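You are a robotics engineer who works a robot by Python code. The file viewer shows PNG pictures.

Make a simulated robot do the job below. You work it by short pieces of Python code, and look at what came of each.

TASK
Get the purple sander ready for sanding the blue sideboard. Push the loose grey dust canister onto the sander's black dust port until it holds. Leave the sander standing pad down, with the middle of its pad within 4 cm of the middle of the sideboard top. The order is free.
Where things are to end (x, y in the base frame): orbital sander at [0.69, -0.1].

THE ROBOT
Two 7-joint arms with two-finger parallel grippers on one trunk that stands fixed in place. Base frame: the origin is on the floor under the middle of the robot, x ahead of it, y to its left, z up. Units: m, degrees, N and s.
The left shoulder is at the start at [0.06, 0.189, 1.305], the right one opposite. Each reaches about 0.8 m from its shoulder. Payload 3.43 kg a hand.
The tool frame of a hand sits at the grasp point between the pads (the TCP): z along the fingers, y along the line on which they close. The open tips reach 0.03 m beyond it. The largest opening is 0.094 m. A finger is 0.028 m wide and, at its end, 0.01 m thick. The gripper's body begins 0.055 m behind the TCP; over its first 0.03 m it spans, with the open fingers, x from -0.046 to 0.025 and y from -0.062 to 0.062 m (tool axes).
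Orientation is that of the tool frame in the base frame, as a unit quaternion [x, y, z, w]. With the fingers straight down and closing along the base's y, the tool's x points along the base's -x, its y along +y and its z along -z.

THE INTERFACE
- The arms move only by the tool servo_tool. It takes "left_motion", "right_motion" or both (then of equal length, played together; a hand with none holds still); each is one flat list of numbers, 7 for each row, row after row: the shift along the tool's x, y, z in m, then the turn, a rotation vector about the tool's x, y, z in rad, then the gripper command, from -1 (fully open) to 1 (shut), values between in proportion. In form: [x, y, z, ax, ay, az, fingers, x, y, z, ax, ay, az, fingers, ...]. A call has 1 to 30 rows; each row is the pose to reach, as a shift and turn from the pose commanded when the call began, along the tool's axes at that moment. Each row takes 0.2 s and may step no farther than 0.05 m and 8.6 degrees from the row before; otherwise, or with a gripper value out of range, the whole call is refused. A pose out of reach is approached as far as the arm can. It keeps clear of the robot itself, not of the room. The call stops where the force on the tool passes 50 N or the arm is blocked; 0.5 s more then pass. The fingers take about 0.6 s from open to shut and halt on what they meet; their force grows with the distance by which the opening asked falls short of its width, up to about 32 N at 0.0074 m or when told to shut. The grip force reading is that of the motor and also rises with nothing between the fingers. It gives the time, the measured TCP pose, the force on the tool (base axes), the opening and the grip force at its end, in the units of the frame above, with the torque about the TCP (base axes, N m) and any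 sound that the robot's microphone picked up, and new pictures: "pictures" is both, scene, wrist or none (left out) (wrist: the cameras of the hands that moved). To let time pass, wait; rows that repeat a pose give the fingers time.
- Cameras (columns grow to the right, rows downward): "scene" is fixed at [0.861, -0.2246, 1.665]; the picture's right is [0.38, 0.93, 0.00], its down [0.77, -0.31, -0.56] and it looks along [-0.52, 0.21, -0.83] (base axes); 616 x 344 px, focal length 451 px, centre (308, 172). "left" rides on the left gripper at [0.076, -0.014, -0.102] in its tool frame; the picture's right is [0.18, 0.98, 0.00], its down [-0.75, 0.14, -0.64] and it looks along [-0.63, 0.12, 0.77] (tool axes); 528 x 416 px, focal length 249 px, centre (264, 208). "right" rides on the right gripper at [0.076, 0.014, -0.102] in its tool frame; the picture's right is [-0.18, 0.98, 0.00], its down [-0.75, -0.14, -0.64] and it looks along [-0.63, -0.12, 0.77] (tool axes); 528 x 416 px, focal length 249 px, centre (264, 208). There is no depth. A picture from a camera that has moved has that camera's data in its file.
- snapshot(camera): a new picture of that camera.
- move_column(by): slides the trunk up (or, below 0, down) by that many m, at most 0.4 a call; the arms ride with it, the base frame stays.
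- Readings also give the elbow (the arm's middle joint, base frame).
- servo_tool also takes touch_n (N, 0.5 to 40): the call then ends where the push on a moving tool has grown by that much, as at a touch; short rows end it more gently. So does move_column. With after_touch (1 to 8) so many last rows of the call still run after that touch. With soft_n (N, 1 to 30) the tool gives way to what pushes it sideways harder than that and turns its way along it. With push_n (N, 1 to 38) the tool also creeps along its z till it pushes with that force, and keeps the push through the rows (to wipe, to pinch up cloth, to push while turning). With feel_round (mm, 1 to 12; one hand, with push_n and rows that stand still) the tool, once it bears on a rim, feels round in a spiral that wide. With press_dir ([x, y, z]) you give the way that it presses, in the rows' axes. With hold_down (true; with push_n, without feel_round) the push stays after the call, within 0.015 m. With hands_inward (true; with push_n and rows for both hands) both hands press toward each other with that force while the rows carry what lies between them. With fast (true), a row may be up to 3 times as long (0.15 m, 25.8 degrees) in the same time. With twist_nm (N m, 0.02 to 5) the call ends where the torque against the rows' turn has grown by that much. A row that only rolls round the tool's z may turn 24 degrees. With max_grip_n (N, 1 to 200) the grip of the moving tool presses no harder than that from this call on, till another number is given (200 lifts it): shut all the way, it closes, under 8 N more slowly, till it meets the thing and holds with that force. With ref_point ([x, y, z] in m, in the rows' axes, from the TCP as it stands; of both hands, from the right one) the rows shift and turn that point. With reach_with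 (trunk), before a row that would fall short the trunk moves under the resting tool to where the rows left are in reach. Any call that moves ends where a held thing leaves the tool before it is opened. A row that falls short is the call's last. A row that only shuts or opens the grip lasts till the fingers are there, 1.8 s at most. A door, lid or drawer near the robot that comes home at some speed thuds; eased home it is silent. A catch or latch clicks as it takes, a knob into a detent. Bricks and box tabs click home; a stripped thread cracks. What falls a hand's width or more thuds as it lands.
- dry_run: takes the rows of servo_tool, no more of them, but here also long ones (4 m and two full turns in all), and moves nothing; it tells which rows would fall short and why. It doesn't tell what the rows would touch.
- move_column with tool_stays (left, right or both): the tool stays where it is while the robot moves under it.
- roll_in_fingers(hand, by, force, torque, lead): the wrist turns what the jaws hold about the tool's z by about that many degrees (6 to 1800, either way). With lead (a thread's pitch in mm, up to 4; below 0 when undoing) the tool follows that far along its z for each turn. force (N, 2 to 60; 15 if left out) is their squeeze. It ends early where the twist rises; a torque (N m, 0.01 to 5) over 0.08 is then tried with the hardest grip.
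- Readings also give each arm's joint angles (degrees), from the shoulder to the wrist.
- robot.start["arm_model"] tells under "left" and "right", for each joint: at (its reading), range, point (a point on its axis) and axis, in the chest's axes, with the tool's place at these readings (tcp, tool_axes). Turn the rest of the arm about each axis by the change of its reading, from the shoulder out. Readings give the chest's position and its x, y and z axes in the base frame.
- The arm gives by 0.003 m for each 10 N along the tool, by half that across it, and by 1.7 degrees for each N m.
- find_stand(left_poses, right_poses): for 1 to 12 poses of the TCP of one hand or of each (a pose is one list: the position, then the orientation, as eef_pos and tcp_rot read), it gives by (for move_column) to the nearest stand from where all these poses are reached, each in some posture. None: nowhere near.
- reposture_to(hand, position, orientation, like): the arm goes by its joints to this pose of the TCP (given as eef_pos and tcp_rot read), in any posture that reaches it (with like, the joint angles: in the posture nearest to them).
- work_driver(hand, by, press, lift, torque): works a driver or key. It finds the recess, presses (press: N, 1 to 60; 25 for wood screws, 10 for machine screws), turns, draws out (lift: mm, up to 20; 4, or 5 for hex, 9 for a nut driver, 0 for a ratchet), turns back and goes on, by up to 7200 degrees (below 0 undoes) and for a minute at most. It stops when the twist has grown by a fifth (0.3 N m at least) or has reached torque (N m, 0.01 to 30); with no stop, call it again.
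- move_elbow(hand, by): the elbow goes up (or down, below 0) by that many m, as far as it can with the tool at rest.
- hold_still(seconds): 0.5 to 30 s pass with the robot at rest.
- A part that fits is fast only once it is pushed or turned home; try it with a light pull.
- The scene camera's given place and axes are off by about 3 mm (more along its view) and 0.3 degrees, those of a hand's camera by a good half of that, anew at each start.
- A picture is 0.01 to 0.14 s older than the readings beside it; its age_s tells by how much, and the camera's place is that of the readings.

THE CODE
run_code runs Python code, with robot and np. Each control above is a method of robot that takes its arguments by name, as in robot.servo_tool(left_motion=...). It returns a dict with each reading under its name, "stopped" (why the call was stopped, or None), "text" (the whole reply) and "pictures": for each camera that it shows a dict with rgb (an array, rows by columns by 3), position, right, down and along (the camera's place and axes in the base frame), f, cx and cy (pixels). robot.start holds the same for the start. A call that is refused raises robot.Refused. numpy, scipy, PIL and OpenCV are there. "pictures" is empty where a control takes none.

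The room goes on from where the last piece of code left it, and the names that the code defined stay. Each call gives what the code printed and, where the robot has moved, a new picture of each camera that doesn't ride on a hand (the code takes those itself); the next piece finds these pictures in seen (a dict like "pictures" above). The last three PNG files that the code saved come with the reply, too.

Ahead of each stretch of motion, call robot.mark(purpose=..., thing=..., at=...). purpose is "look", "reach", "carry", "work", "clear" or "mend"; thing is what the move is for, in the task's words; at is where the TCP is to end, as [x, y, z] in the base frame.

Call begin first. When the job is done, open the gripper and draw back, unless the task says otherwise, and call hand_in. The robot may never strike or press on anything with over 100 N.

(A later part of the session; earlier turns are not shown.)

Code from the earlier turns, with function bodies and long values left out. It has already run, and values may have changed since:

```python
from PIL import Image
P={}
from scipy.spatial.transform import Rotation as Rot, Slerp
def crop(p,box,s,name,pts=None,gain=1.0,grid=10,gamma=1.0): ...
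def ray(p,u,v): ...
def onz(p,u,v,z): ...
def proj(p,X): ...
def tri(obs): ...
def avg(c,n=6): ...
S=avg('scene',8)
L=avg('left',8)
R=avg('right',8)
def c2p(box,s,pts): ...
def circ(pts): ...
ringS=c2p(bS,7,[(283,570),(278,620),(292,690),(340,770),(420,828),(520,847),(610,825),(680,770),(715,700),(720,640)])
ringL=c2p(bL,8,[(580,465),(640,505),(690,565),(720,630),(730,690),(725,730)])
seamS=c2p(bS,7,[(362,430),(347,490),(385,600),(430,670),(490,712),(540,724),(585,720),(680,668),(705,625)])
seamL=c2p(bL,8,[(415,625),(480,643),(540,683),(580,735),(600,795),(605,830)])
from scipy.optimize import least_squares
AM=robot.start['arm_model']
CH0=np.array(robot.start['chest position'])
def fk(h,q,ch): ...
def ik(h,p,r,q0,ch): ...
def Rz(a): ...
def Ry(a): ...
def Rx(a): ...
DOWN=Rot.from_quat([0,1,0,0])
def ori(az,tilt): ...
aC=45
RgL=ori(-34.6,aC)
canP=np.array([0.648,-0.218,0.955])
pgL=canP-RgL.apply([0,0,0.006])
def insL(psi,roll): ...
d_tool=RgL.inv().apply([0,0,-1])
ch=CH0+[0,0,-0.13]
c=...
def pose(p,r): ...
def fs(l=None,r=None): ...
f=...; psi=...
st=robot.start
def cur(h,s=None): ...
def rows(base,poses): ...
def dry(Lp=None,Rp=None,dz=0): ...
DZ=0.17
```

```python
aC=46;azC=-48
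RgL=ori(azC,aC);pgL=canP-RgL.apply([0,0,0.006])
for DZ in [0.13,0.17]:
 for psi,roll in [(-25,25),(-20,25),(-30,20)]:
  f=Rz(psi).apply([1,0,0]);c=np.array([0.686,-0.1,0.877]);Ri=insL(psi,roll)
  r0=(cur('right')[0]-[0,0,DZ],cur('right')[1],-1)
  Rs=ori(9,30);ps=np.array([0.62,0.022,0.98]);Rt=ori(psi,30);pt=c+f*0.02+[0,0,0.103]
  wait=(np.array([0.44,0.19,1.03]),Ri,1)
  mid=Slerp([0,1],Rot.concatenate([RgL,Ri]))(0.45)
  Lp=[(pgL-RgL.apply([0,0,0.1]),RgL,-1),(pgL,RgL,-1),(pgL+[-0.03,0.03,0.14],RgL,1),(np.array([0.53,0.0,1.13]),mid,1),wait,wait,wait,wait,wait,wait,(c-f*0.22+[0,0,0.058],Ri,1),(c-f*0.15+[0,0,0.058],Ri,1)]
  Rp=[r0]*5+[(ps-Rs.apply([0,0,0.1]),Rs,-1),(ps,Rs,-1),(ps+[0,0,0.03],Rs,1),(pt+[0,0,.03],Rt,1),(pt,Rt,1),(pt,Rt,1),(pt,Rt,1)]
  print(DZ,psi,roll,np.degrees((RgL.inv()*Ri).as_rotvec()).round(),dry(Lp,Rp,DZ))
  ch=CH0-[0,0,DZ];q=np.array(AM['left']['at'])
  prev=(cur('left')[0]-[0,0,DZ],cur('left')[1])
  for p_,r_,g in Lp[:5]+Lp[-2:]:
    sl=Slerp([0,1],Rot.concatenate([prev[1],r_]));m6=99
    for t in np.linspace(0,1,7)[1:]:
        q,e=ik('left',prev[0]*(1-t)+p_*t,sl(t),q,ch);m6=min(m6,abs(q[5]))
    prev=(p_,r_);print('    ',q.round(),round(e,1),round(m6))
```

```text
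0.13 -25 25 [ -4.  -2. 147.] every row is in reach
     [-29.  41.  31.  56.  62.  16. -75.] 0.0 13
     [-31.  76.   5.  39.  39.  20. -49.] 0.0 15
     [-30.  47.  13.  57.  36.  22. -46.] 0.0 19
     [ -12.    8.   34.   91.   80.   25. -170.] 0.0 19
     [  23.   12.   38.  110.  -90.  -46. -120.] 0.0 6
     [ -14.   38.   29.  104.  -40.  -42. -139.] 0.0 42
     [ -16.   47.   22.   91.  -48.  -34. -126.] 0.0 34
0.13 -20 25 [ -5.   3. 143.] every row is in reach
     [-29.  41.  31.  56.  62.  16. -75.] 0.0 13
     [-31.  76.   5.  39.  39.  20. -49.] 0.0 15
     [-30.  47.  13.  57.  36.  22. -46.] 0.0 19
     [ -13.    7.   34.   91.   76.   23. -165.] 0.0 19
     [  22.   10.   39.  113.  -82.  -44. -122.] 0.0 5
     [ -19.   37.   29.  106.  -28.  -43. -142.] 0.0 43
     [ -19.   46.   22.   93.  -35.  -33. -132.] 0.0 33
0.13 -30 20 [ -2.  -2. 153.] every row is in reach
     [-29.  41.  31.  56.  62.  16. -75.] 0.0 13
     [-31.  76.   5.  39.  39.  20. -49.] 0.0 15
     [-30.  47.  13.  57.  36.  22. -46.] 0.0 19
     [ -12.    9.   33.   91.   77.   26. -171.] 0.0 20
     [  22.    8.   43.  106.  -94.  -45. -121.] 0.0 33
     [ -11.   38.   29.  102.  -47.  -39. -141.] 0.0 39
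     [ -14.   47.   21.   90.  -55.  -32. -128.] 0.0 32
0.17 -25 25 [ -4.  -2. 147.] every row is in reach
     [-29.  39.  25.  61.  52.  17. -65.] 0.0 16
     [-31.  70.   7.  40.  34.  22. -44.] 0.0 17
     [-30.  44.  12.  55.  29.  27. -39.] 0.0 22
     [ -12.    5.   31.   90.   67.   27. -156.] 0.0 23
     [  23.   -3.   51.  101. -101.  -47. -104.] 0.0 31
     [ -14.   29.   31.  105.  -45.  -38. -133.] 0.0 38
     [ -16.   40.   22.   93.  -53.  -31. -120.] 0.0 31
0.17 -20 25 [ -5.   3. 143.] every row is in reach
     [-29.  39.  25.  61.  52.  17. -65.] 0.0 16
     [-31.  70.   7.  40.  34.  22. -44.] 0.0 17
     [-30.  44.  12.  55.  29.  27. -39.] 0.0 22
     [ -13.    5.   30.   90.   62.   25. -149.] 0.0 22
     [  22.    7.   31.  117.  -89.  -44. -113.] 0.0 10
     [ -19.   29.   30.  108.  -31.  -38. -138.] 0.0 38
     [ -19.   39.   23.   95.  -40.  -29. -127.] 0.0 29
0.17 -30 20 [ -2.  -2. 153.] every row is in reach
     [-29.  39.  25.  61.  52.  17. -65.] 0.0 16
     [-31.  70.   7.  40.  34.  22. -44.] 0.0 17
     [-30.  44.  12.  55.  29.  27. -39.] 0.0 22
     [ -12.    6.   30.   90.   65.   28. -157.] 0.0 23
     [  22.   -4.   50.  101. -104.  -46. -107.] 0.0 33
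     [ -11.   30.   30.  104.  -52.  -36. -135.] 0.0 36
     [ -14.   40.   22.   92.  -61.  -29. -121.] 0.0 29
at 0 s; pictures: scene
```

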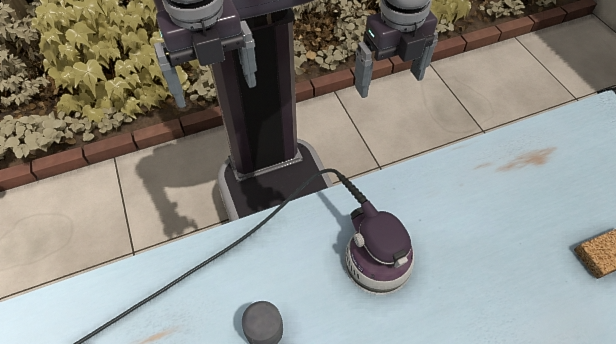

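```python
from scipy.interpolate import CubicSpline
from scipy.spatial.transform import RotationSpline
def ease(n,ramp=0.3):
    t=(np.arange(n)+0.5)/n;v=np.minimum(1,np.minimum(t,1-t)/ramp);v=np.sin(v*np.pi/2);return np.cumsum(v)/v.sum()
def path(wps,n=None,vmax=0.04,wmax=7.8,ramp=0.3):
    ps=np.array([w[0] for w in wps],float);rs=Rot.concatenate([w[1] for w in wps]);gs=[w[2] for w in wps]
    d=[max(np.linalg.norm(ps[i+1]-ps[i])/vmax,np.degrees((rs[i].inv()*rs[i+1]).magnitude())/wmax,1e-3) for i in range(len(wps)-1)]
    u=np.r_[0,np.cumsum(d)];tot=u[-1];u/=tot
    cs=CubicSpline(u,ps,bc_type='natural');rsn=RotationSpline(u,rs) if len(wps)>2 else Slerp(u,rs)
    m=n or max(2,int(np.ceil(tot)))
    while True:
        s=np.clip(np.r_[0,ease(m,ramp)],0,1);pp=cs(s);rr=rsn(s)
        ok=np.linalg.norm(np.diff(pp,axis=0),axis=1).max()<=vmax*1.05 and np.degrees((rr[:-1].inv()*rr[1:]).magnitude()).max()<=wmax*1.05
        if ok or n:break
        m+=1
    return [(pp[i],rr[i],float(np.interp(s[i],u,gs))) for i in range(1,m+1)]
CMD={h:cur(h) for h in ['left','right']}
def go(Lp=None,Rp=None,show=True,**k):
    global st
    if Lp:k['left_motion']=rows(CMD['left'],Lp)
    if Rp:k['right_motion']=rows(CMD['right'],Rp)
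    r=robot.servo_tool(**k);st={**st,**r}
    for h,pp in (('left',Lp),('right',Rp)):
        if pp: CMD[h]=cur(h) if (r['stopped'] or 'push_n' in k or 'soft_n' in k) else (np.array(pp[-1][0]),pp[-1][1])
    if show:print(r['text'])
    return r
DZ=0.14
pre=pgL-RgL.apply([0,0,0.10])
Lp=path([(*CMD['left'],-1),(pre+[0,0,DZ],RgL,-1)]);print(len(Lp),pre,dry(Lp))
robot.mark(purpose='reach',thing='grey dust canister',at=pgL.round(3).tolist())
r=go(Lp,pictures='wrist');L1=avg('left',4);S1=avg('scene',4)
Image.fromarray(L1['rgb']).resize((1056,832),Image.LANCZOS).save('a.png')
```

```text
11 [ 0.597  -0.1613  1.0286] every row is in reach
time: 3.4
left_eef_pos: [0.5969, -0.1594, 1.1687]
left_tcp_rot: [0.375, 0.841, -0.157, 0.357]
left_ft_force: [-0.2, 0.3, 0.2]
left_ft_torque: [-0.03, -0.04, -0.03]
left_width: 0.094
left_gripper_force: 0.1
left_joint angles: [-28.6, 36.6, 36.9, 52.6, 56.2, 16.5, -69.1]
left_elbow: [0.2869, 0.0649, 1.4459]
right_eef_pos: [0.3733, -0.178, 1.2187]
right_tcp_rot: [0.0, 1.0, 0.002, -0.001]
right_ft_force: [0.4, 0.1, 0.4]
right_ft_torque: [0.0, -0.04, 0.02]
right_width: 0.0937
right_gripper_force: 0.0
right_joint angles: [-2.2, 9.5, 7.4, 121.1, 0.0, 42.0, 2.2]
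right_elbow: [0.168, -0.1846, 1.6034]
left joints allow a turn about the tool's z of: [130.0, -260.0]
trunk travel left (down, up): [-0.877, 0.113]
chest position: [0.0015, -0.0012, 1.3039]
chest axes: [[1.0, 0.0, -0.0016], [0.0, 1.0, 0.0007], [0.0016, -0.0007, 1.0]]
at 3 s; pictures: scene, a.png
```

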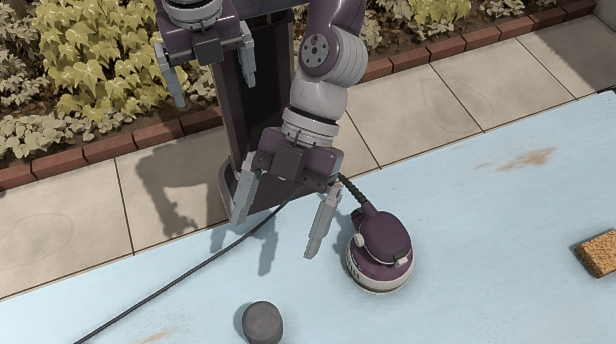

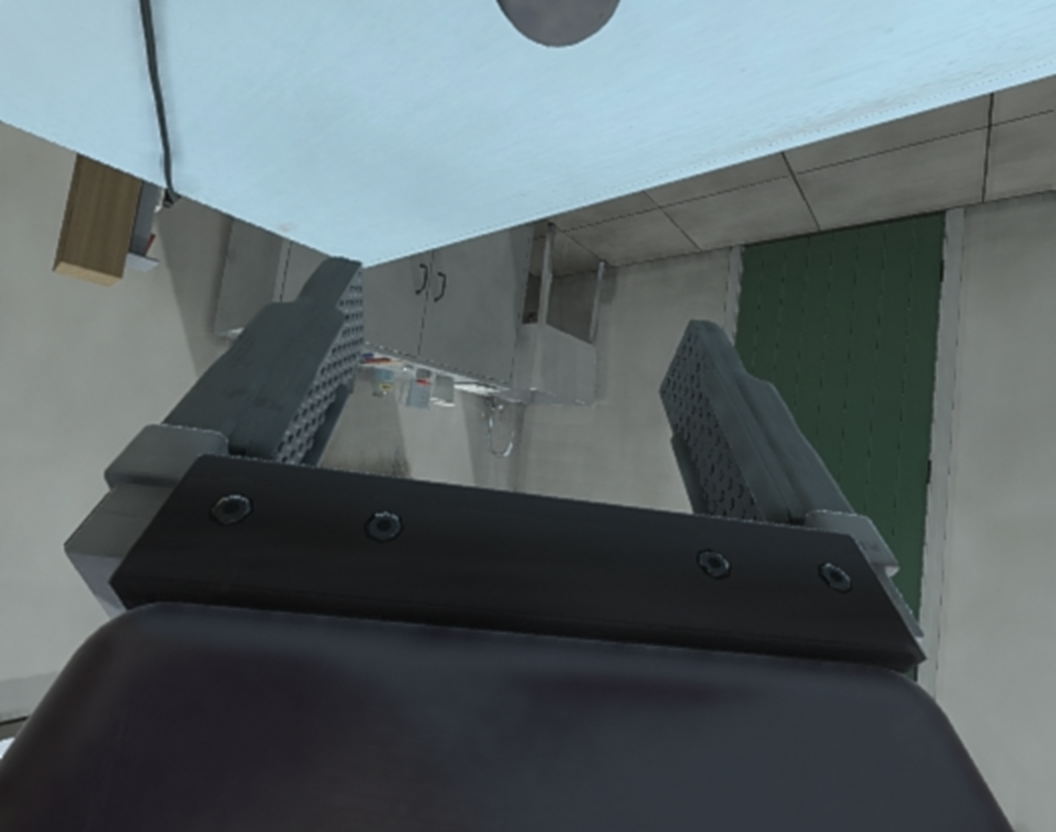

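```python
r=robot.move_column(by=-DZ);st={**st,**r};print(r['text'])
for h in CMD:CMD[h]=(CMD[h][0]-[0,0,DZ],CMD[h][1])
print([CMD[h][0]-cur(h)[0] for h in CMD])
L2=avg('left',4);R2=avg('right',4);S2=avg('scene',4)
crop(L2,(180,0,360,200),5,'a.png',gamma=0.75)
Image.fromarray(R2['rgb']).resize((1056,832),Image.LANCZOS).save('b.png')
```

```text
time: 5.6
left_eef_pos: [0.5958, -0.1584, 1.0304]
left_tcp_rot: [0.376, 0.84, -0.157, 0.358]
left_ft_force: [-0.6, -0.2, 0.5]
left_ft_torque: [-0.01, -0.03, 0.01]
left_width: 0.094
left_gripper_force: 0.1
left_joint angles: [-28.7, 36.8, 36.3, 52.9, 55.9, 16.5, -68.7]
left_elbow: [0.2844, 0.0613, 1.3061]
right_eef_pos: [0.3743, -0.1783, 1.079]
right_tcp_rot: [0.0, 1.0, 0.002, -0.001]
right_ft_force: [-0.5, -0.7, 0.4]
right_ft_torque: [0.0, 0.0, 0.0]
right_width: 0.0937
right_gripper_force: 0.1
right_joint angles: [-2.1, 9.5, 7.7, 120.9, 0.0, 42.0, 2.1]
right_elbow: [0.1693, -0.1853, 1.4621]
trunk travel left (down, up): [-0.737, 0.253]
chest position: [0.0014, -0.0009, 1.165]
chest axes: [[1.0, 0.0, -0.0015], [0.0, 1.0, 0.0008], [0.0015, -0.0008, 1.0]]
[array([ 0.0012, -0.0029, -0.0018]), array([-0.0003,  0.0019,  0.0004])]
at 6 s; pictures: scene, a.png, b.png
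```

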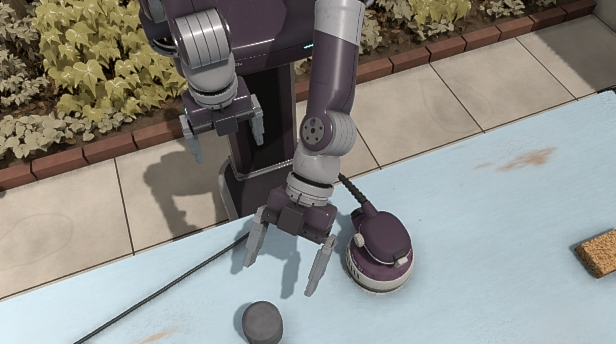

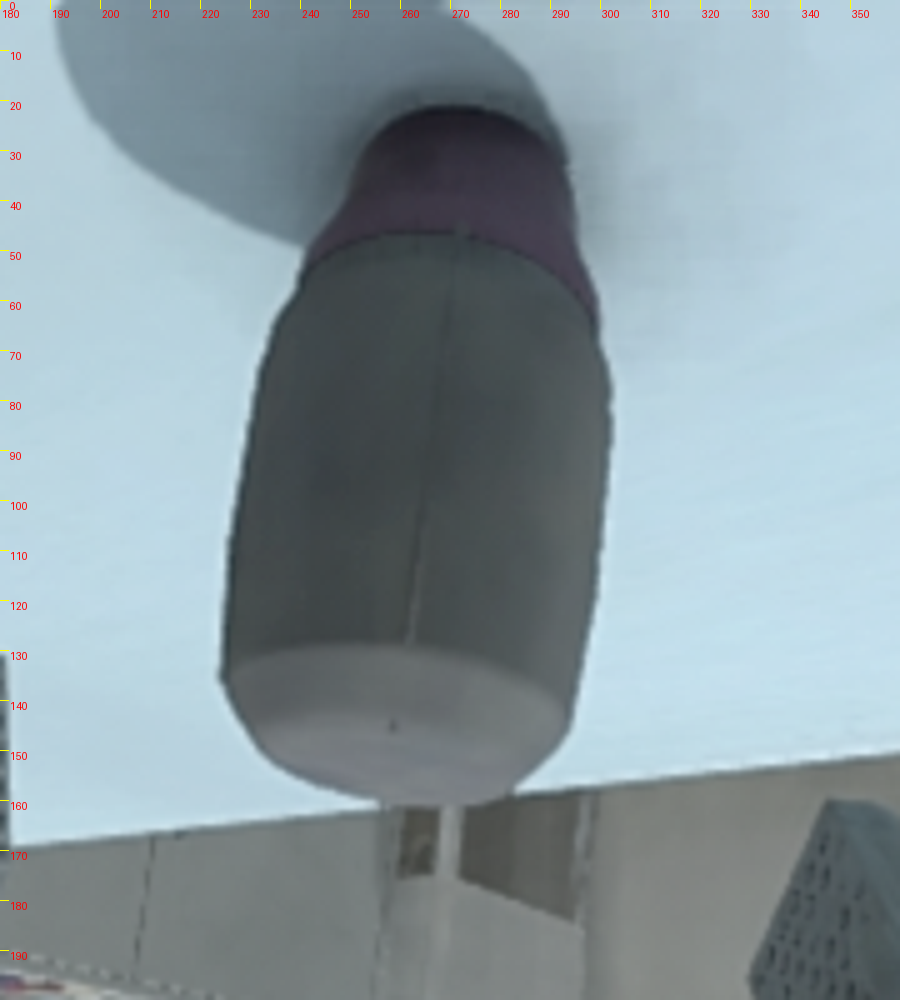

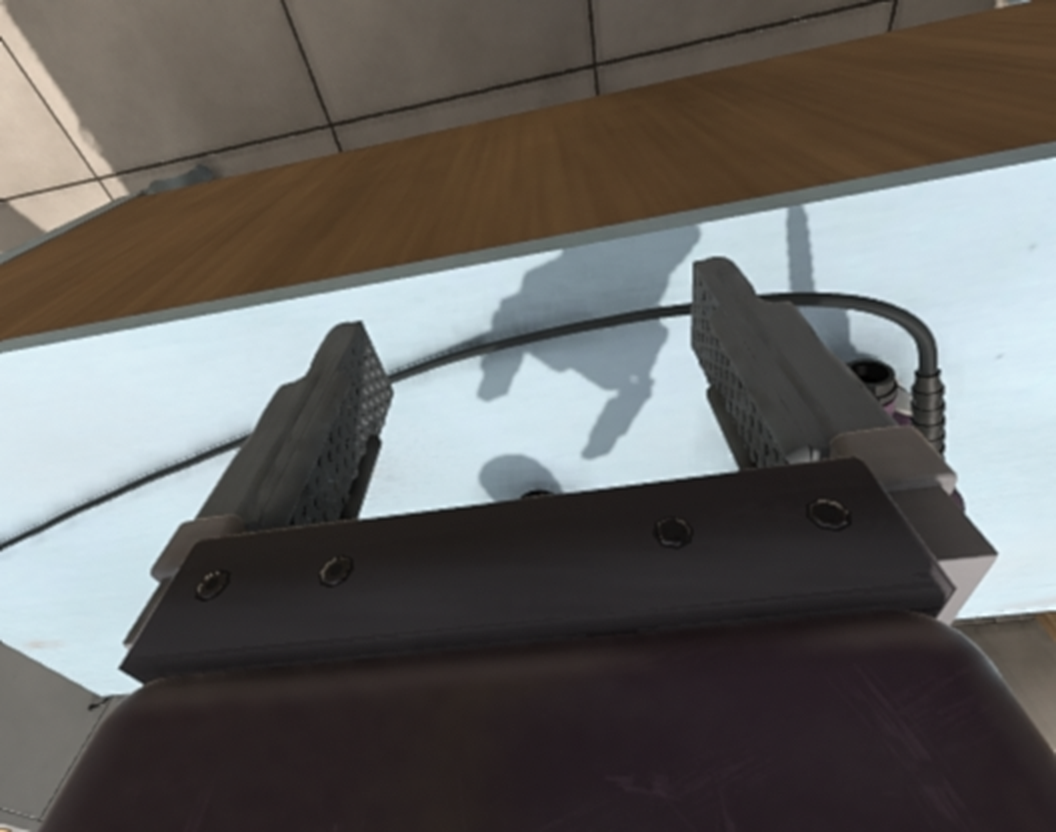

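```python
for p,n in [(S,'scene'),(S1,'scene'),(S2,'scene'),(L,'left'),(L1,'left'),(L2,'left'),(R,'right'),(R2,'right')]:p['cam']=n
def corr(p,e):
    M=np.array([p['right'],p['down'],p['along']]).T;M2=M@Rot.from_rotvec(e[:3]).as_matrix()
    q=dict(p);q['right'],q['down'],q['along']=M2.T;q['position']=p['position']+M@e[3:];return q
TH=np.linspace(0,2*np.pi,241)
def circle3(c,ax,r):
    ax=np.array(ax,float);u=np.cross(ax,[0,1,0.] if abs(ax[2])>0.9 else [0,0,1.]);u/=np.linalg.norm(u);v=np.cross(ax,u)
    return np.array(c)+r*(np.outer(np.cos(TH),u)+np.outer(np.sin(TH),v))
def dcurve(uv,pts):
    a=uv[:-1];d=uv[1:]-a;out=[]
    for q in pts:
        t=np.clip(((q-a)*d).sum(1)/((d*d).sum(1)+1e-12),0,1);e=q-a-d*t[:,None];i=np.argmin((e*e).sum(1))
        out.append(np.linalg.norm(e[i])*np.sign(d[i,0]*e[i,1]-d[i,1]*e[i,0]))
    return np.array(out)
from scipy.ndimage import map_coordinates, gaussian_filter
def snap_edge(p,q,nrm,w=3,sign=0):
    g=p['rgb'].astype(float).mean(2);t=np.arange(-w,w+.01,0.1);nrm=np.array(nrm)/np.linalg.norm(nrm);tg=np.array([-nrm[1],nrm[0]])
    v=np.mean([map_coordinates(g,[q[1]-.5+t*nrm[1]+k*tg[1],q[0]-.5+t*nrm[0]+k*tg[0]],order=3) for k in (-1,0,1)],0)
    d=np.gradient(gaussian_filter(v,4));d=np.abs(d) if sign==0 else d*sign
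    return np.array(q)+nrm*t[np.argmax(d)]
def edge_obs(p,x,us,sign):
    out=[]
    ys=np.linspace(-0.9,0.7,800);X=np.c_[np.full(800,x),ys,np.full(800,0.877)];X=X[(X-p['position'])@p['along']>0.1];uv=proj(p,X)
    for u in us:
        i=np.argmin(abs(uv[:,0]-u));out.append(snap_edge(p,uv[i],(0,1),4,sign))
    return out
front=[(S,edge_obs(S,0.419,[10,90,170,280,360,450,550],1)),(L,edge_obs(L,0.417,[10,70,130,220,300,400,510],1)),(R,edge_obs(R,0.417,[10,100,200,280,400,510],1)),(R2,edge_obs(R2,0.417,[10,100,200,250,430,510],1))]
back=[(L,edge_obs(L,0.961,[5,20],-1)),(R,edge_obs(R,0.961,[495,520],-1)),(R2,edge_obs(R2,0.961,[490,520],-1)),(L1,edge_obs(L1,0.961,[200,250,330,420,510],-1)),(L2,edge_obs(L2,0.961,[190,220,310,350],-1))]
bb=(180,0)
canobs=[(0,L2,c2p(bb,5,[(385,130),(410,113),(450,105),(490,110),(530,127),(552,147)])),
(1,L2,c2p(bb,5,[(310,268),(350,243),(400,232),(460,234),(520,252),(570,288),(594,320)])),
(2,L2,c2p(bb,5,[(222,680),(240,662),(300,648),(370,643),(440,650),(510,670),(560,700),(571,722)])),
(3,L2,c2p(bb,5,[(262,752),(300,780),(370,799),(440,806),(500,796),(310,718),(390,711),(470,728)])),
(0,L,c2p((0,145),9,[(480,311),(520,306),(570,317),(620,345),(653,385),(660,410)])),
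(2,L,c2p((0,145),9,[(80,581),(150,582),(250,603),(330,643),(395,700),(415,750)])),
(3,L,c2p((0,145),9,[(20,720),(70,775),(160,818),(260,833),(340,823)])),
(0,R,c2p((230,175),11,[(350,275),(380,254),(415,247),(460,256),(490,280)])),
(2,R,c2p((230,175),11,[(300,575),(350,545),(420,535),(500,543),(560,577)])),
(3,R,c2p((230,175),11,[(320,738),(370,763),(420,769),(480,758),(530,730)])),
(2,S,c2p((220,284),12,[(330,615),(400,660),(480,675),(570,660),(660,600),(720,515)])),
(3,S,c2p((220,284),12,[(380,250),(440,213),(510,203),(590,217),(660,262)]))]
ptobs=[[(S,394,188.6),(L,263.3,127.5),(R,450.3,92),(R2,516.5,123.3)],[(S,420,220.2),(L,262,174),(R2,499.3,178)],[(S,267,304.7),(L,26.2,221.4),(L2,180+393/5,725/5)]]
CI={'scene':0,'left':1,'right':2}
sig=np.r_[[np.radians(.3)]*3,.003,.003,.005,([np.radians(.17)]*3+[.0017,.0017,.0025])*2]
def res_base(x):
    E=x[:18].reshape(3,6);C=lambda p:corr(p,E[CI[p['cam']]])
    zt,xf,xb,cx,cy=x[18:23];hs=np.r_[0,x[23:26]];rs=x[26:30];out=[x[:18]/sig]
    for xx,ob in ((xf,front),(xb,back)):
        for p,pts in ob:
            q=C(p);n=np.cross([0,1,0],np.array([xx,0,zt])-q['position']);l=np.array([n@q['right'],n@q['down'],n@q['along']*q['f']]);l/=np.linalg.norm(l[:2])
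            out.append(((np.array(pts)-[q['cx'],q['cy']])@l[:2]+l[2])/0.7)
    for k,p,pts in canobs: out.append(dcurve(proj(C(p),circle3([cx,cy,zt+hs[k]],[0,0,1],rs[k])),np.array(pts))/(1.5 if k==3 else 0.7))
    for i,ob in enumerate(ptobs):
        for p,u,v in ob: out.append((proj(C(p),x[30+3*i:33+3*i])-[u,v])/0.5)
    return np.concatenate(out)
x0=np.r_[np.zeros(18),0.877,0.418,0.961,0.648,-0.218,0.028,0.097,0.107,0.02,0.026,0.03,0.024,0.4722,0.1222,0.8777,0.5569,0.1347,0.8766,0.6353,-0.2029,0.9838]
sol=least_squares(res_base,x0,x_scale=1e-3,loss='soft_l1');xb_=sol.x
print(np.sqrt(np.mean(sol.fun**2)),'\n',sol.x[:18].reshape(3,6),'\n',sol.x[18:])
print(np.sqrt(np.diag(np.linalg.inv(sol.jac.T@sol.jac))))
crop(L2,(100,110,420,310),4,'a.png',gamma=0.6)
crop(R2,(100,110,420,310),4,'b.png',gamma=0.6)
crop(R2,(400,140,490,240),10,'c.png',gamma=0.6)
```

```text
0.5690130018579878 
 [[-0.0012  0.0017 -0.0019 -0.0051 -0.0003 -0.001 ]
 [-0.0018  0.0025  0.0008  0.0008  0.0011 -0.0011]
 [-0.0015 -0.0001  0.0027 -0.0011  0.0003  0.0016]] 
 [ 0.88    0.4184  0.9605  0.6521 -0.2194  0.0283  0.0952  0.1037  0.0189
  0.0273  0.0301  0.0246  0.4726  0.1214  0.8784  0.5569  0.1344  0.8772
  0.6365 -0.2048  0.9843]
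[0.003  0.0038 0.0018 0.0033 0.0025 0.0034 0.0022 0.0025 0.0012 0.0012
 0.0014 0.0012 0.002  0.0022 0.0012 0.0016 0.0012 0.0013 0.0017 0.0009
 0.0029 0.0012 0.0016 0.0013 0.0012 0.0013 0.0009 0.001  0.0004 0.0008
 0.0012 0.0016 0.002  0.0013 0.0016 0.0018 0.0014 0.0017 0.0013]
at 6 s; pictures: a.png, b.png, c.png
```

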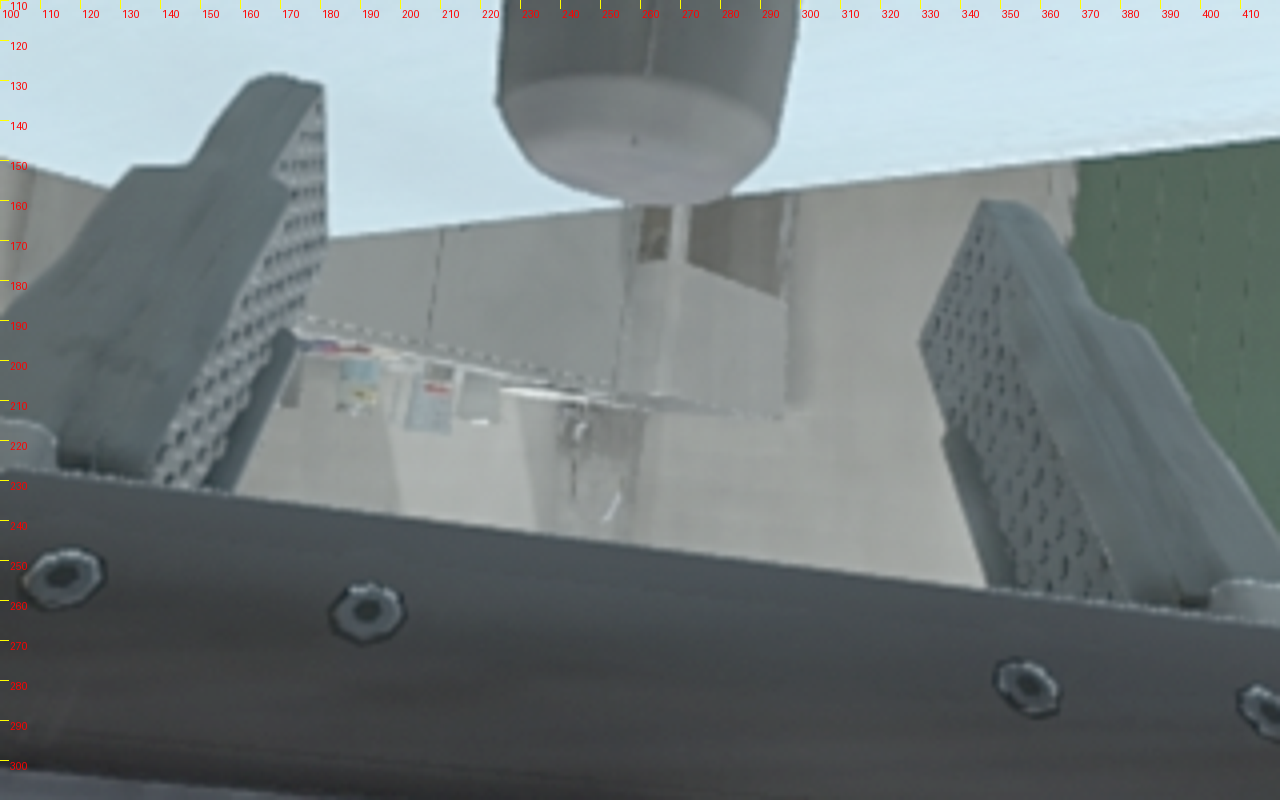

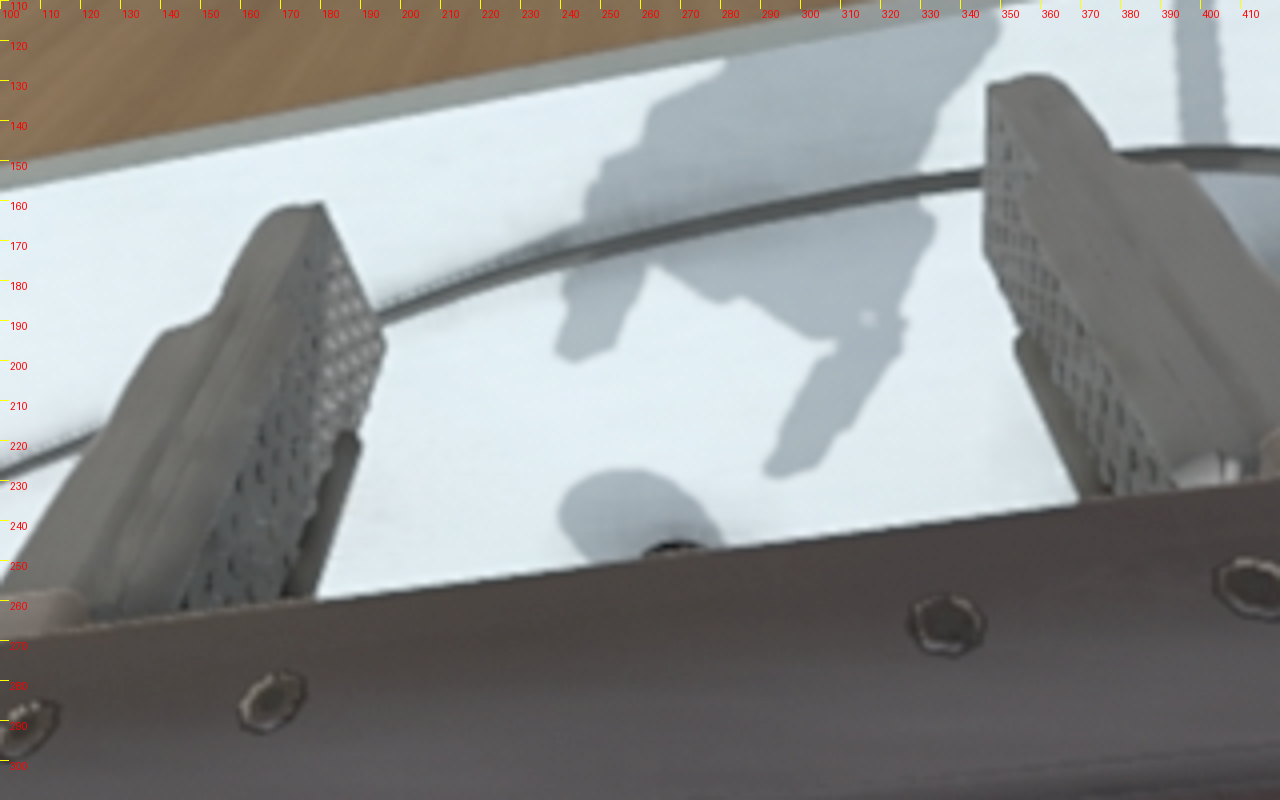

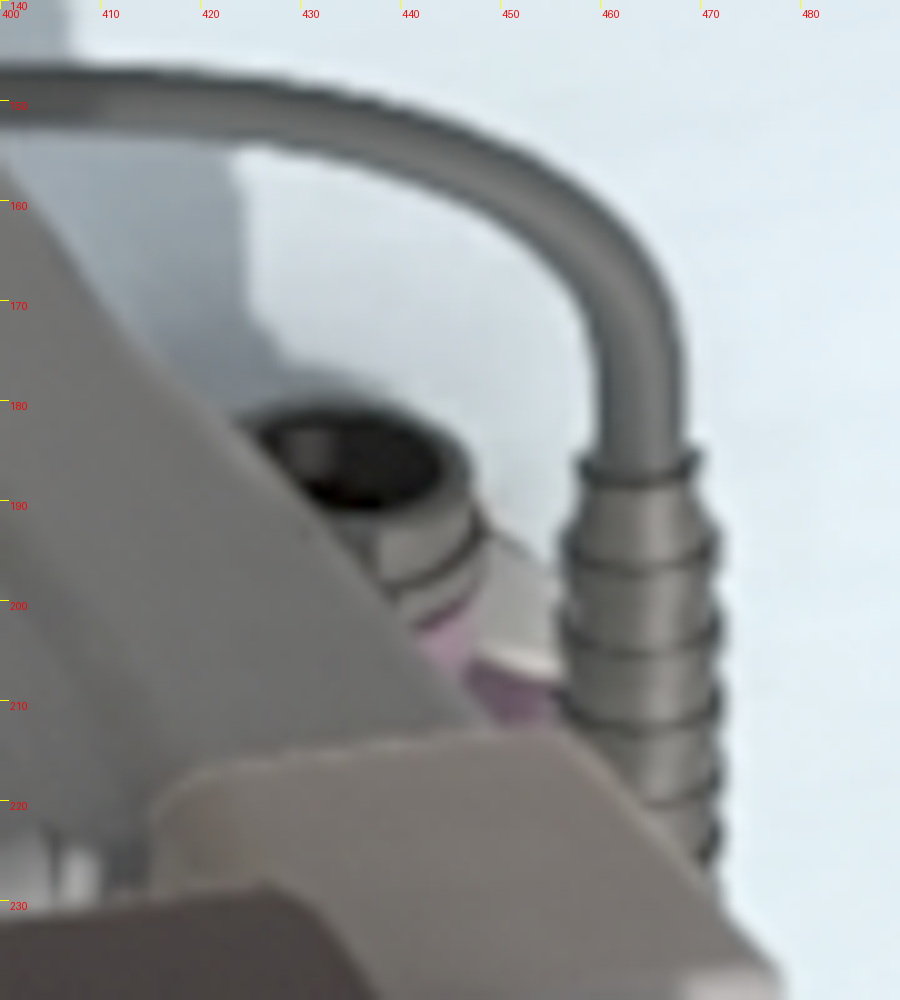

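```python
E=xb_[:18].reshape(3,6);C=lambda p:corr(p,E[CI[p['cam']]])
def look(c,n=4):
    p=avg(c,n);p['cam']=c
    if c!='scene':p['tcp']=cur(c)
    return p
zt=0.879
canP=np.array([0.652,-0.2194,zt+0.077]);pgL=canP-RgL.apply([0,0,0.005])
CMD['left']=cur('left')
Lp=path([(*CMD['left'],-1),(pgL,RgL,-1)],vmax=0.025)
r=go(Lp);err=RgL.inv().apply(cur('left')[0]-pgL);print('err',err)
L3=look('left');Image.fromarray(L3['rgb']).resize((1056,832),Image.LANCZOS).save('a.png')
if not r['stopped'] and abs(err[1])<0.003:
    r=go([(*CMD['left'],1)])
    L4=look('left');Image.fromarray(L4['rgb']).resize((1056,832),Image.LANCZOS).save('b.png')
```

```text
time: 7.4
left_eef_pos: [0.6498, -0.2181, 0.9592]
left_tcp_rot: [0.372, 0.843, -0.159, 0.355]
left_ft_force: [0.3, 0.9, -0.5]
left_ft_torque: [0.04, 0.0, 0.02]
left_width: 0.094
left_gripper_force: 0.1
left_joint angles: [-31.3, 75.5, 5.9, 35.5, 33.6, 21.7, -43.2]
left_elbow: [0.3305, 0.0242, 1.1968]
right_eef_pos: [0.373, -0.1777, 1.0791]
right_tcp_rot: [0.0, 1.0, 0.002, -0.001]
right_ft_force: [-0.4, 0.1, -0.6]
right_ft_torque: [0.01, 0.02, 0.01]
right_width: 0.0937
right_gripper_force: 0.0
right_joint angles: [-2.3, 9.4, 7.7, 121.0, 0.0, 41.9, 2.2]
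right_elbow: [0.1693, -0.1853, 1.4621]
left joints allow a turn about the tool's z of: [140.0, -220.0]
trunk travel left (down, up): [-0.737, 0.253]
chest position: [0.0018, -0.001, 1.1649]
chest axes: [[1.0, 0.0, -0.0019], [0.0, 1.0, 0.0008], [0.0019, -0.0008, 1.0]]
err [-0.0006 -0.0008  0.001 ]
time: 8.4
left_eef_pos: [0.6499, -0.2178, 0.9592]
left_tcp_rot: [0.372, 0.842, -0.16, 0.356]
left_ft_force: [0.3, 0.0, 0.6]
left_mean force: [0.06, -0.06, 0.56]
left_ft_torque: [-0.03, -0.03, -0.03]
left_width: 0.0617
left_gripper_force: 32.0
left_joint angles: [-31.3, 75.4, 5.9, 35.6, 33.5, 21.8, -43.0]
left_elbow: [0.3305, 0.0242, 1.1968]
right_eef_pos: [0.3731, -0.1779, 1.079]
right_tcp_rot: [0.0, 1.0, 0.003, -0.001]
right_ft_force: [0.1, -0.3, -0.2]
right_mean force: [-0.15, -0.14, -0.43]
right_ft_torque: [0.0, -0.03, 0.03]
right_width: 0.0937
right_gripper_force: 0.1
right_joint angles: [-2.3, 9.5, 7.7, 121.0, 0.0, 41.9, 2.2]
right_elbow: [0.1693, -0.1853, 1.4621]
left joints allow a turn about the tool's z of: [140.0, -220.0]
trunk travel left (down, up): [-0.737, 0.253]
chest position: [0.0018, -0.0011, 1.1649]
chest axes: [[1.0, 0.0, -0.0018], [0.0, 1.0, 0.0009], [0.0018, -0.0009, 1.0]]
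at 8 s; pictures: scene, a.png, b.png
```

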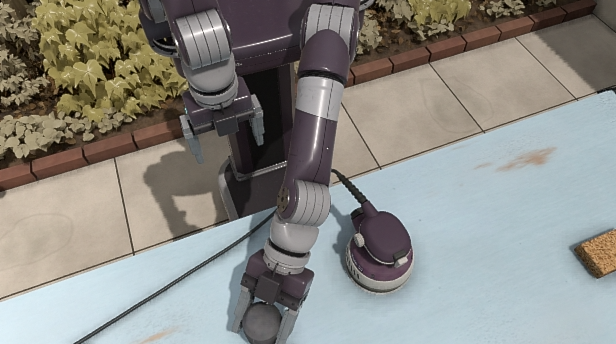

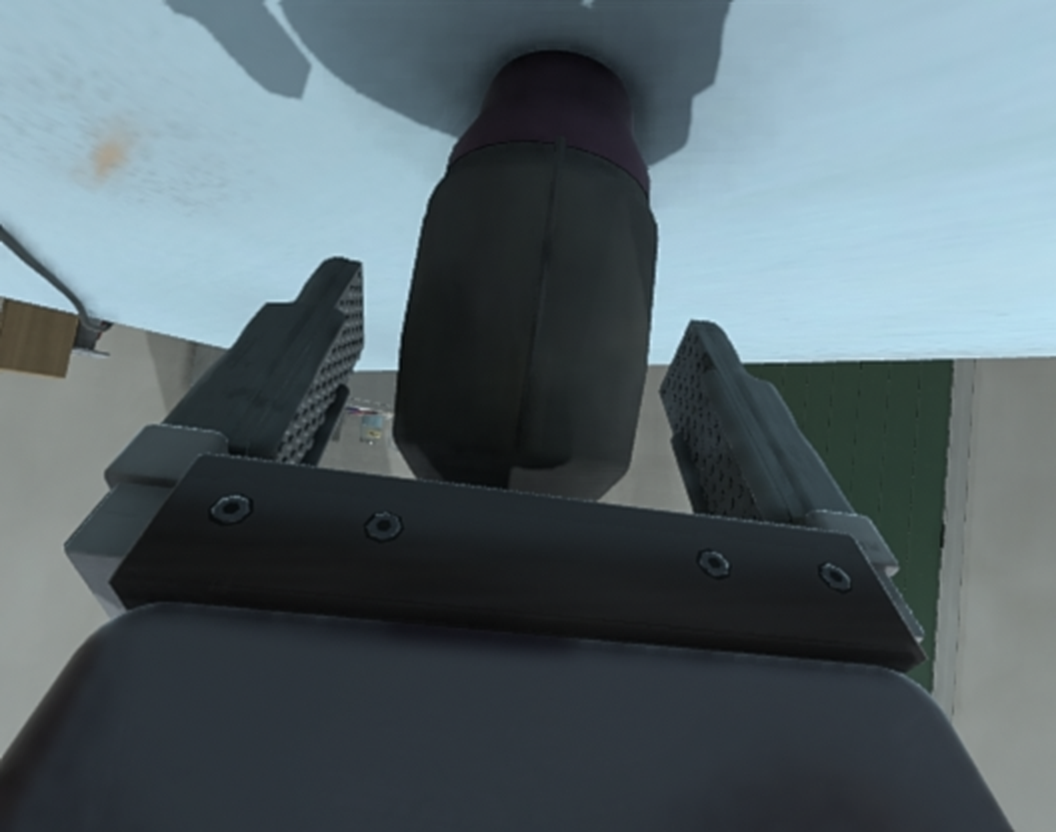

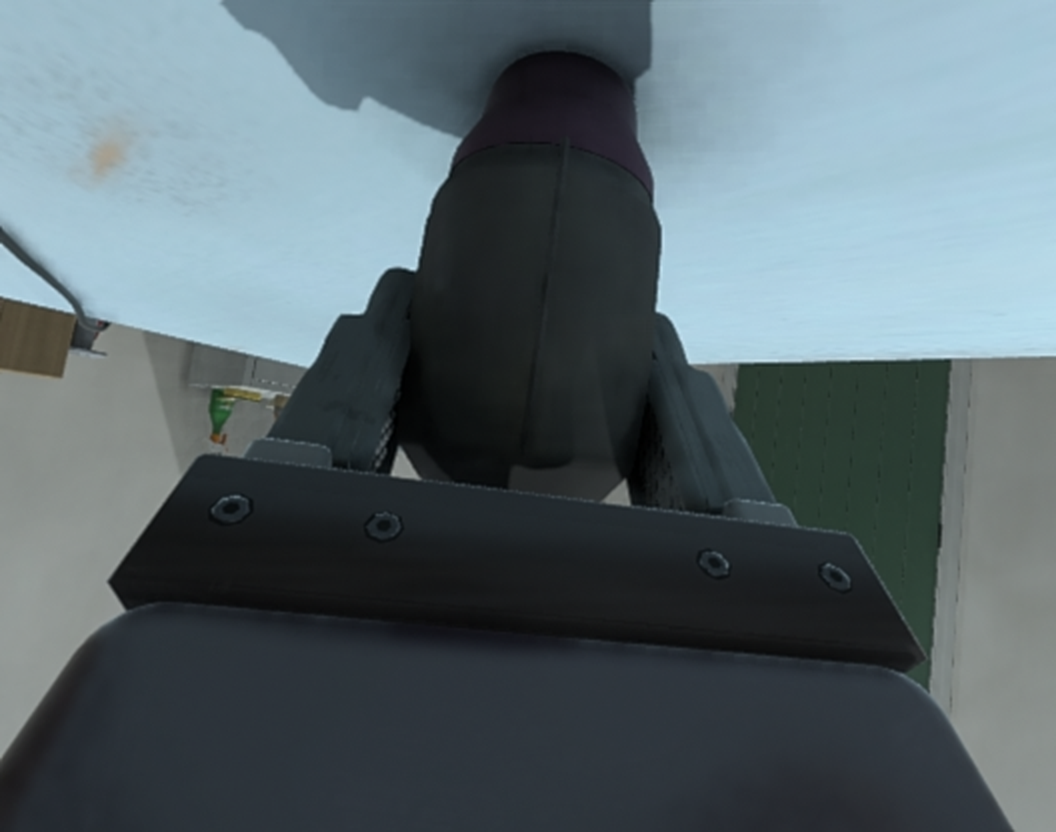

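```python
pL,rL=cur('left')
m_tool=rL.inv().apply(np.array([0.652,-0.2194,zt])-pL);d_tool=rL.inv().apply([0,0,-1]);print(m_tool,d_tool)
m_tool[1]=0;d_tool[1]=0;d_tool/=np.linalg.norm(d_tool)
cS,cL,cR,cR2=C(S),C(L),C(R),C(R2)
print('port',tri([(cL,183,153.3),(cR,389,138.3),(cR2,434.8,186)]))
print('relief end',tri([(cS,338,174.5),(cL,152,139.5),(cR,399.2,127),(cR2,464,185.5)]))
for z in [0.912,0.916,0.92]:
    pts=[onz(cS,*q,z) for q in ringS]+[onz(cL,*q,z) for q in ringL];cc,rr=circ(pts);print(z,cc,rr,np.std(np.linalg.norm(np.array(pts)[:,:2]-cc,axis=1)))
def sup(x):
    t=TH;ex=2/x[6];return np.array([x[0],x[1],x[2]])+Rz(x[3]).apply(np.c_[x[4]*np.sign(np.cos(t))*abs(np.cos(t))**ex,x[5]*np.sign(np.sin(t))*abs(np.sin(t))**ex,0*t])
s_=least_squares(lambda x:np.r_[dcurve(proj(cS,sup(x)),np.array(seamS)),dcurve(proj(cL,sup(x)),np.array(seamL))],[0.6,0.019,0.975,9,0.046,0.034,2.5],x_scale=[1e-3]*3+[1,1e-3,1e-3,.1]);print(s_.x,s_.fun.round(1))
def oriz(az,tilt,roll):return ori(az,tilt)*Rz(roll)
wp=[(*CMD['left'],1),(np.array([0.64,-0.203,1.015]),oriz(-44,47,4),1),(np.array([0.575,-0.09,1.11]),oriz(-28.5,53,45),1),(np.array([0.50,0.07,1.11]),oriz(-15,58,95),1),(np.array([0.45,0.20,1.06]),oriz(-14,60,140),1)]
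Lp=path(wp,ramp=0.2);print(len(Lp))
q=np.array(st['left_joint angles']);ch=np.array(st['chest position'])
for p_,r_,g in Lp:
    q,e=ik('left',p_,r_,q,ch);print(p_.round(3),(p_+r_.apply(m_tool)).round(3),(p_+r_.apply([.076,-.014,-.102])).round(3),q.round(),round(e,1))
def camat(h,p_,r_):
    p0=P[h];t0=cur(h,robot.start);dR=r_*t0[1].inv();q=dict(p0)
    for k in('right','down','along'):q[k]=dR.apply(p0[k])
    q['position']=p_+dR.apply(p0['position']-t0[0]);return q
print(proj(camat('left',*Lp[-1][:2]),[[0.509,0.01,0.931],[0.6,0.02,0.98],[0.6,0.08,0.88]]))
print(dry(Lp))
```

```text
[0.0558 0.0008 0.0576] [0.7188 0.0046 0.6952]
port (array([0.5121, 0.0106, 0.9277]), [array([-0.1, -0.1]), array([ 0.4, -0.1]), array([-0.5,  0.2])])
relief end (array([ 0.4637, -0.0069,  0.991 ]), [array([ 0.7, -0.6]), array([-0. , -0.7]), array([-0.5,  0.2]), array([-1.3,  0.6])])
0.912 [0.6044 0.0178] 0.05290449131126443 0.003828848872260688
0.916 [0.604  0.0175] 0.05359050394409107 0.0027493569126584966
0.92 [0.6035 0.0171] 0.054365216396913475 0.0017234306226739436
[0.6011 0.0166 0.9779 2.1839 0.047  0.0382 2.4357] [ 0.  -0.2 -0.2  0.4  0.1 -0.1 -0.1 -0.2  0.3  0.1  0.2 -0.1 -0.2 -0.1
  0.2]
24
[ 0.649 -0.216  0.965] [ 0.651 -0.218  0.885] [ 0.554 -0.132  0.981] [-31.  74.   8.  36.  34.  21. -44.] 0.0
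[ 0.647 -0.213  0.98 ] [ 0.65  -0.214  0.9  ] [ 0.551 -0.129  0.996] [-31.  69.  10.  39.  34.  20. -45.] 0.0
[ 0.643 -0.207  1.004] [ 0.647 -0.208  0.924] [ 0.546 -0.125  1.018] [-31.  63.  11.  44.  34.  18. -45.] 0.0
[ 0.636 -0.196  1.03 ] [ 0.643 -0.195  0.95 ] [ 0.538 -0.114  1.042] [-31.  56.  14.  51.  34.  15. -47.] 0.0
[ 0.625 -0.179  1.054] [ 0.638 -0.174  0.975] [ 0.529 -0.095  1.065] [-31.  48.  17.  58.  34.  11. -52.] 0.0
[ 0.612 -0.157  1.075] [ 0.632 -0.147  0.998] [ 0.518 -0.071  1.084] [-31.  39.  22.  64.  37.   7. -61.] 0.0
[ 0.599 -0.133  1.091] [ 0.625 -0.117  1.017] [ 0.508 -0.043  1.099] [-30.  28.  32.  66.  40.   4. -72.] 0.0
[ 0.584 -0.107  1.104] [ 0.618 -0.086  1.034] [ 0.497 -0.013  1.113] [-29.  17.  44.  66.  40.   2. -80.] 0.0
[ 0.57  -0.081  1.113] [ 0.611 -0.055  1.048] [0.487 0.016 1.124] [-28.   7.  54.  66.  35.  -0. -82.] 0.0
[ 0.557 -0.055  1.119] [ 0.603 -0.026  1.06 ] [0.477 0.043 1.134] [-27.   4.  50.  77.  12.  -6. -67.] 0.0
[ 0.545 -0.031  1.121] [0.595 0.003 1.069] [0.468 0.069 1.142] [-25.   5.  41.  91.   9. -12. -72.] 0.0
[ 0.533 -0.006  1.122] [0.588 0.03  1.075] [0.458 0.094 1.148] [-23.   5.  35. 100.   8. -17. -77.] 0.0
[0.523 0.017 1.12 ] [0.58  0.055 1.079] [0.45  0.117 1.152] [-21.   4.  33. 107.   6. -21. -83.] 0.0
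[0.513 0.039 1.117] [0.573 0.079 1.082] [0.442 0.139 1.155] [-19.   3.  32. 112.   4. -24. -88.] 0.0
[0.504 0.061 1.112] [0.567 0.102 1.083] [0.435 0.159 1.157] [-16.   2.  32. 116.   1. -27. -93.] 0.0
[0.495 0.082 1.107] [0.561 0.122 1.084] [0.429 0.179 1.158] [-13.   1.  32. 120.  -2. -31. -98.] 0.0
[0.487 0.102 1.1  ] [0.555 0.141 1.083] [0.424 0.197 1.159] [ -10.    1.   32.  123.   -7.  -34. -102.] 0.0
[0.479 0.122 1.093] [0.55  0.158 1.082] [0.42  0.214 1.159] [  -6.    1.   33.  125.  -11.  -38. -107.] 0.0
[0.472 0.14  1.086] [0.545 0.173 1.08 ] [0.416 0.23  1.159] [  -1.    1.   33.  127.  -16.  -41. -113.] 0.0
[0.465 0.159 1.078] [0.54  0.187 1.077] [0.413 0.244 1.158] [   3.    2.   34.  128.  -21.  -44. -118.] 0.0
[0.459 0.175 1.071] [0.535 0.2   1.074] [0.409 0.256 1.157] [   8.    3.   34.  129.  -25.  -47. -124.] 0.0
[0.454 0.189 1.065] [0.531 0.209 1.071] [0.406 0.266 1.155] [  11.    4.   34.  130.  -29.  -49. -129.] 0.0
[0.451 0.197 1.061] [0.529 0.215 1.069] [0.403 0.271 1.154] [  13.    5.   34.  130.  -31.  -51. -133.] 0.0
[0.45 0.2  1.06] [0.528 0.218 1.068] [0.403 0.273 1.154] [  14.    6.   34.  130.  -31.  -52. -134.] 0.0
[[306.5236 225.432 ]
 [341.4472 159.1071]
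 [262.2085 155.4435]]
every row is in reach
at 8 s; pictures: scene
```

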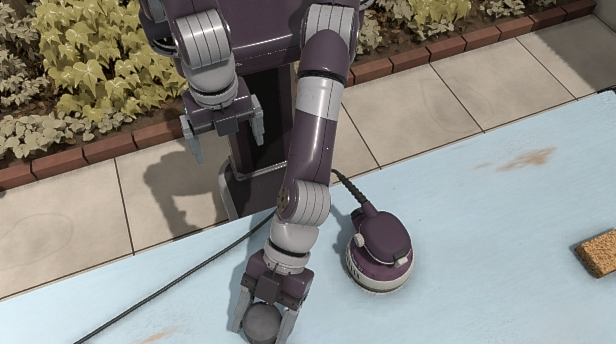

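```python
wp=[(*CMD['left'],1),(np.array([0.64,-0.203,1.015]),oriz(-44,47,4),1),(np.array([0.572,-0.09,1.105]),oriz(-28.5,53,45),1),(np.array([0.50,0.065,1.105]),oriz(-16,57,95),1),(np.array([0.45,0.19,1.06]),oriz(-18,57,140),1)]
Lp=path(wp,ramp=0.2)
Rs=ori(4,30);ps=np.array([0.622,0.018,0.983])
CMD['right']=cur('right')
Rp=path([(*CMD['right'],-1),(np.array([0.49,-0.05,1.09]),ori(3,20),-1),(ps-Rs.apply([0,0,0.095]),Rs,-1)])
n=30;print(len(Lp),len(Rp))
Lp2=Lp+[Lp[-1]]*(n-len(Lp));Rp2=[(*CMD['right'],-1)]*(n-len(Rp))+Rp
t=dry(Lp2,Rp2);print(t)
if 'every row' in t:
    robot.mark(purpose='carry',thing='grey dust canister',at=Lp[-1][0].round(3).tolist())
    r=go(Lp2,Rp2)
    L5=look('left');R5=look('right');S5=look('scene')
    Image.fromarray(L5['rgb']).resize((1056,832),Image.LANCZOS).save('a.png');crop(R5,(110,0,420,240),4,'b.png',gamma=0.7)
```

```text
24 9
every row is in reach
time: 15.6
left_eef_pos: [0.4512, 0.1879, 1.0577]
left_tcp_rot: [0.863, 0.169, 0.415, 0.232]
left_ft_force: [0.2, 0.0, 0.4]
left_ft_torque: [0.03, 0.03, -0.01]
left_width: 0.0617
left_gripper_force: 31.6
left_joint angles: [13.1, -4.4, 46.2, 121.3, -39.6, -43.0, -126.9]
left_elbow: [0.175, 0.2174, 1.4202]
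right_eef_pos: [0.5756, 0.016, 1.0657]
right_tcp_rot: [-0.035, 0.965, 0.007, 0.259]
right_ft_force: [-0.5, -0.9, -0.1]
right_ft_torque: [0.02, 0.0, -0.01]
right_width: 0.0937
right_gripper_force: 0.1
right_joint angles: [-25.6, 30.6, 17.6, 79.8, -25.5, 25.9, 41.9]
right_elbow: [0.2594, -0.0929, 1.384]
left joints allow a turn about the tool's z of: [50.0, -300.0]
right joints allow a turn about the tool's z of: [130.0, -210.0]
trunk travel left (down, up): [-0.737, 0.253]
chest position: [0.0017, 0.0006, 1.1653]
chest axes: [[1.0, 0.0, -0.0014], [0.0, 1.0, -0.0006], [0.0014, 0.0006, 1.0]]
at 16 s; pictures: scene, a.png, b.png
```

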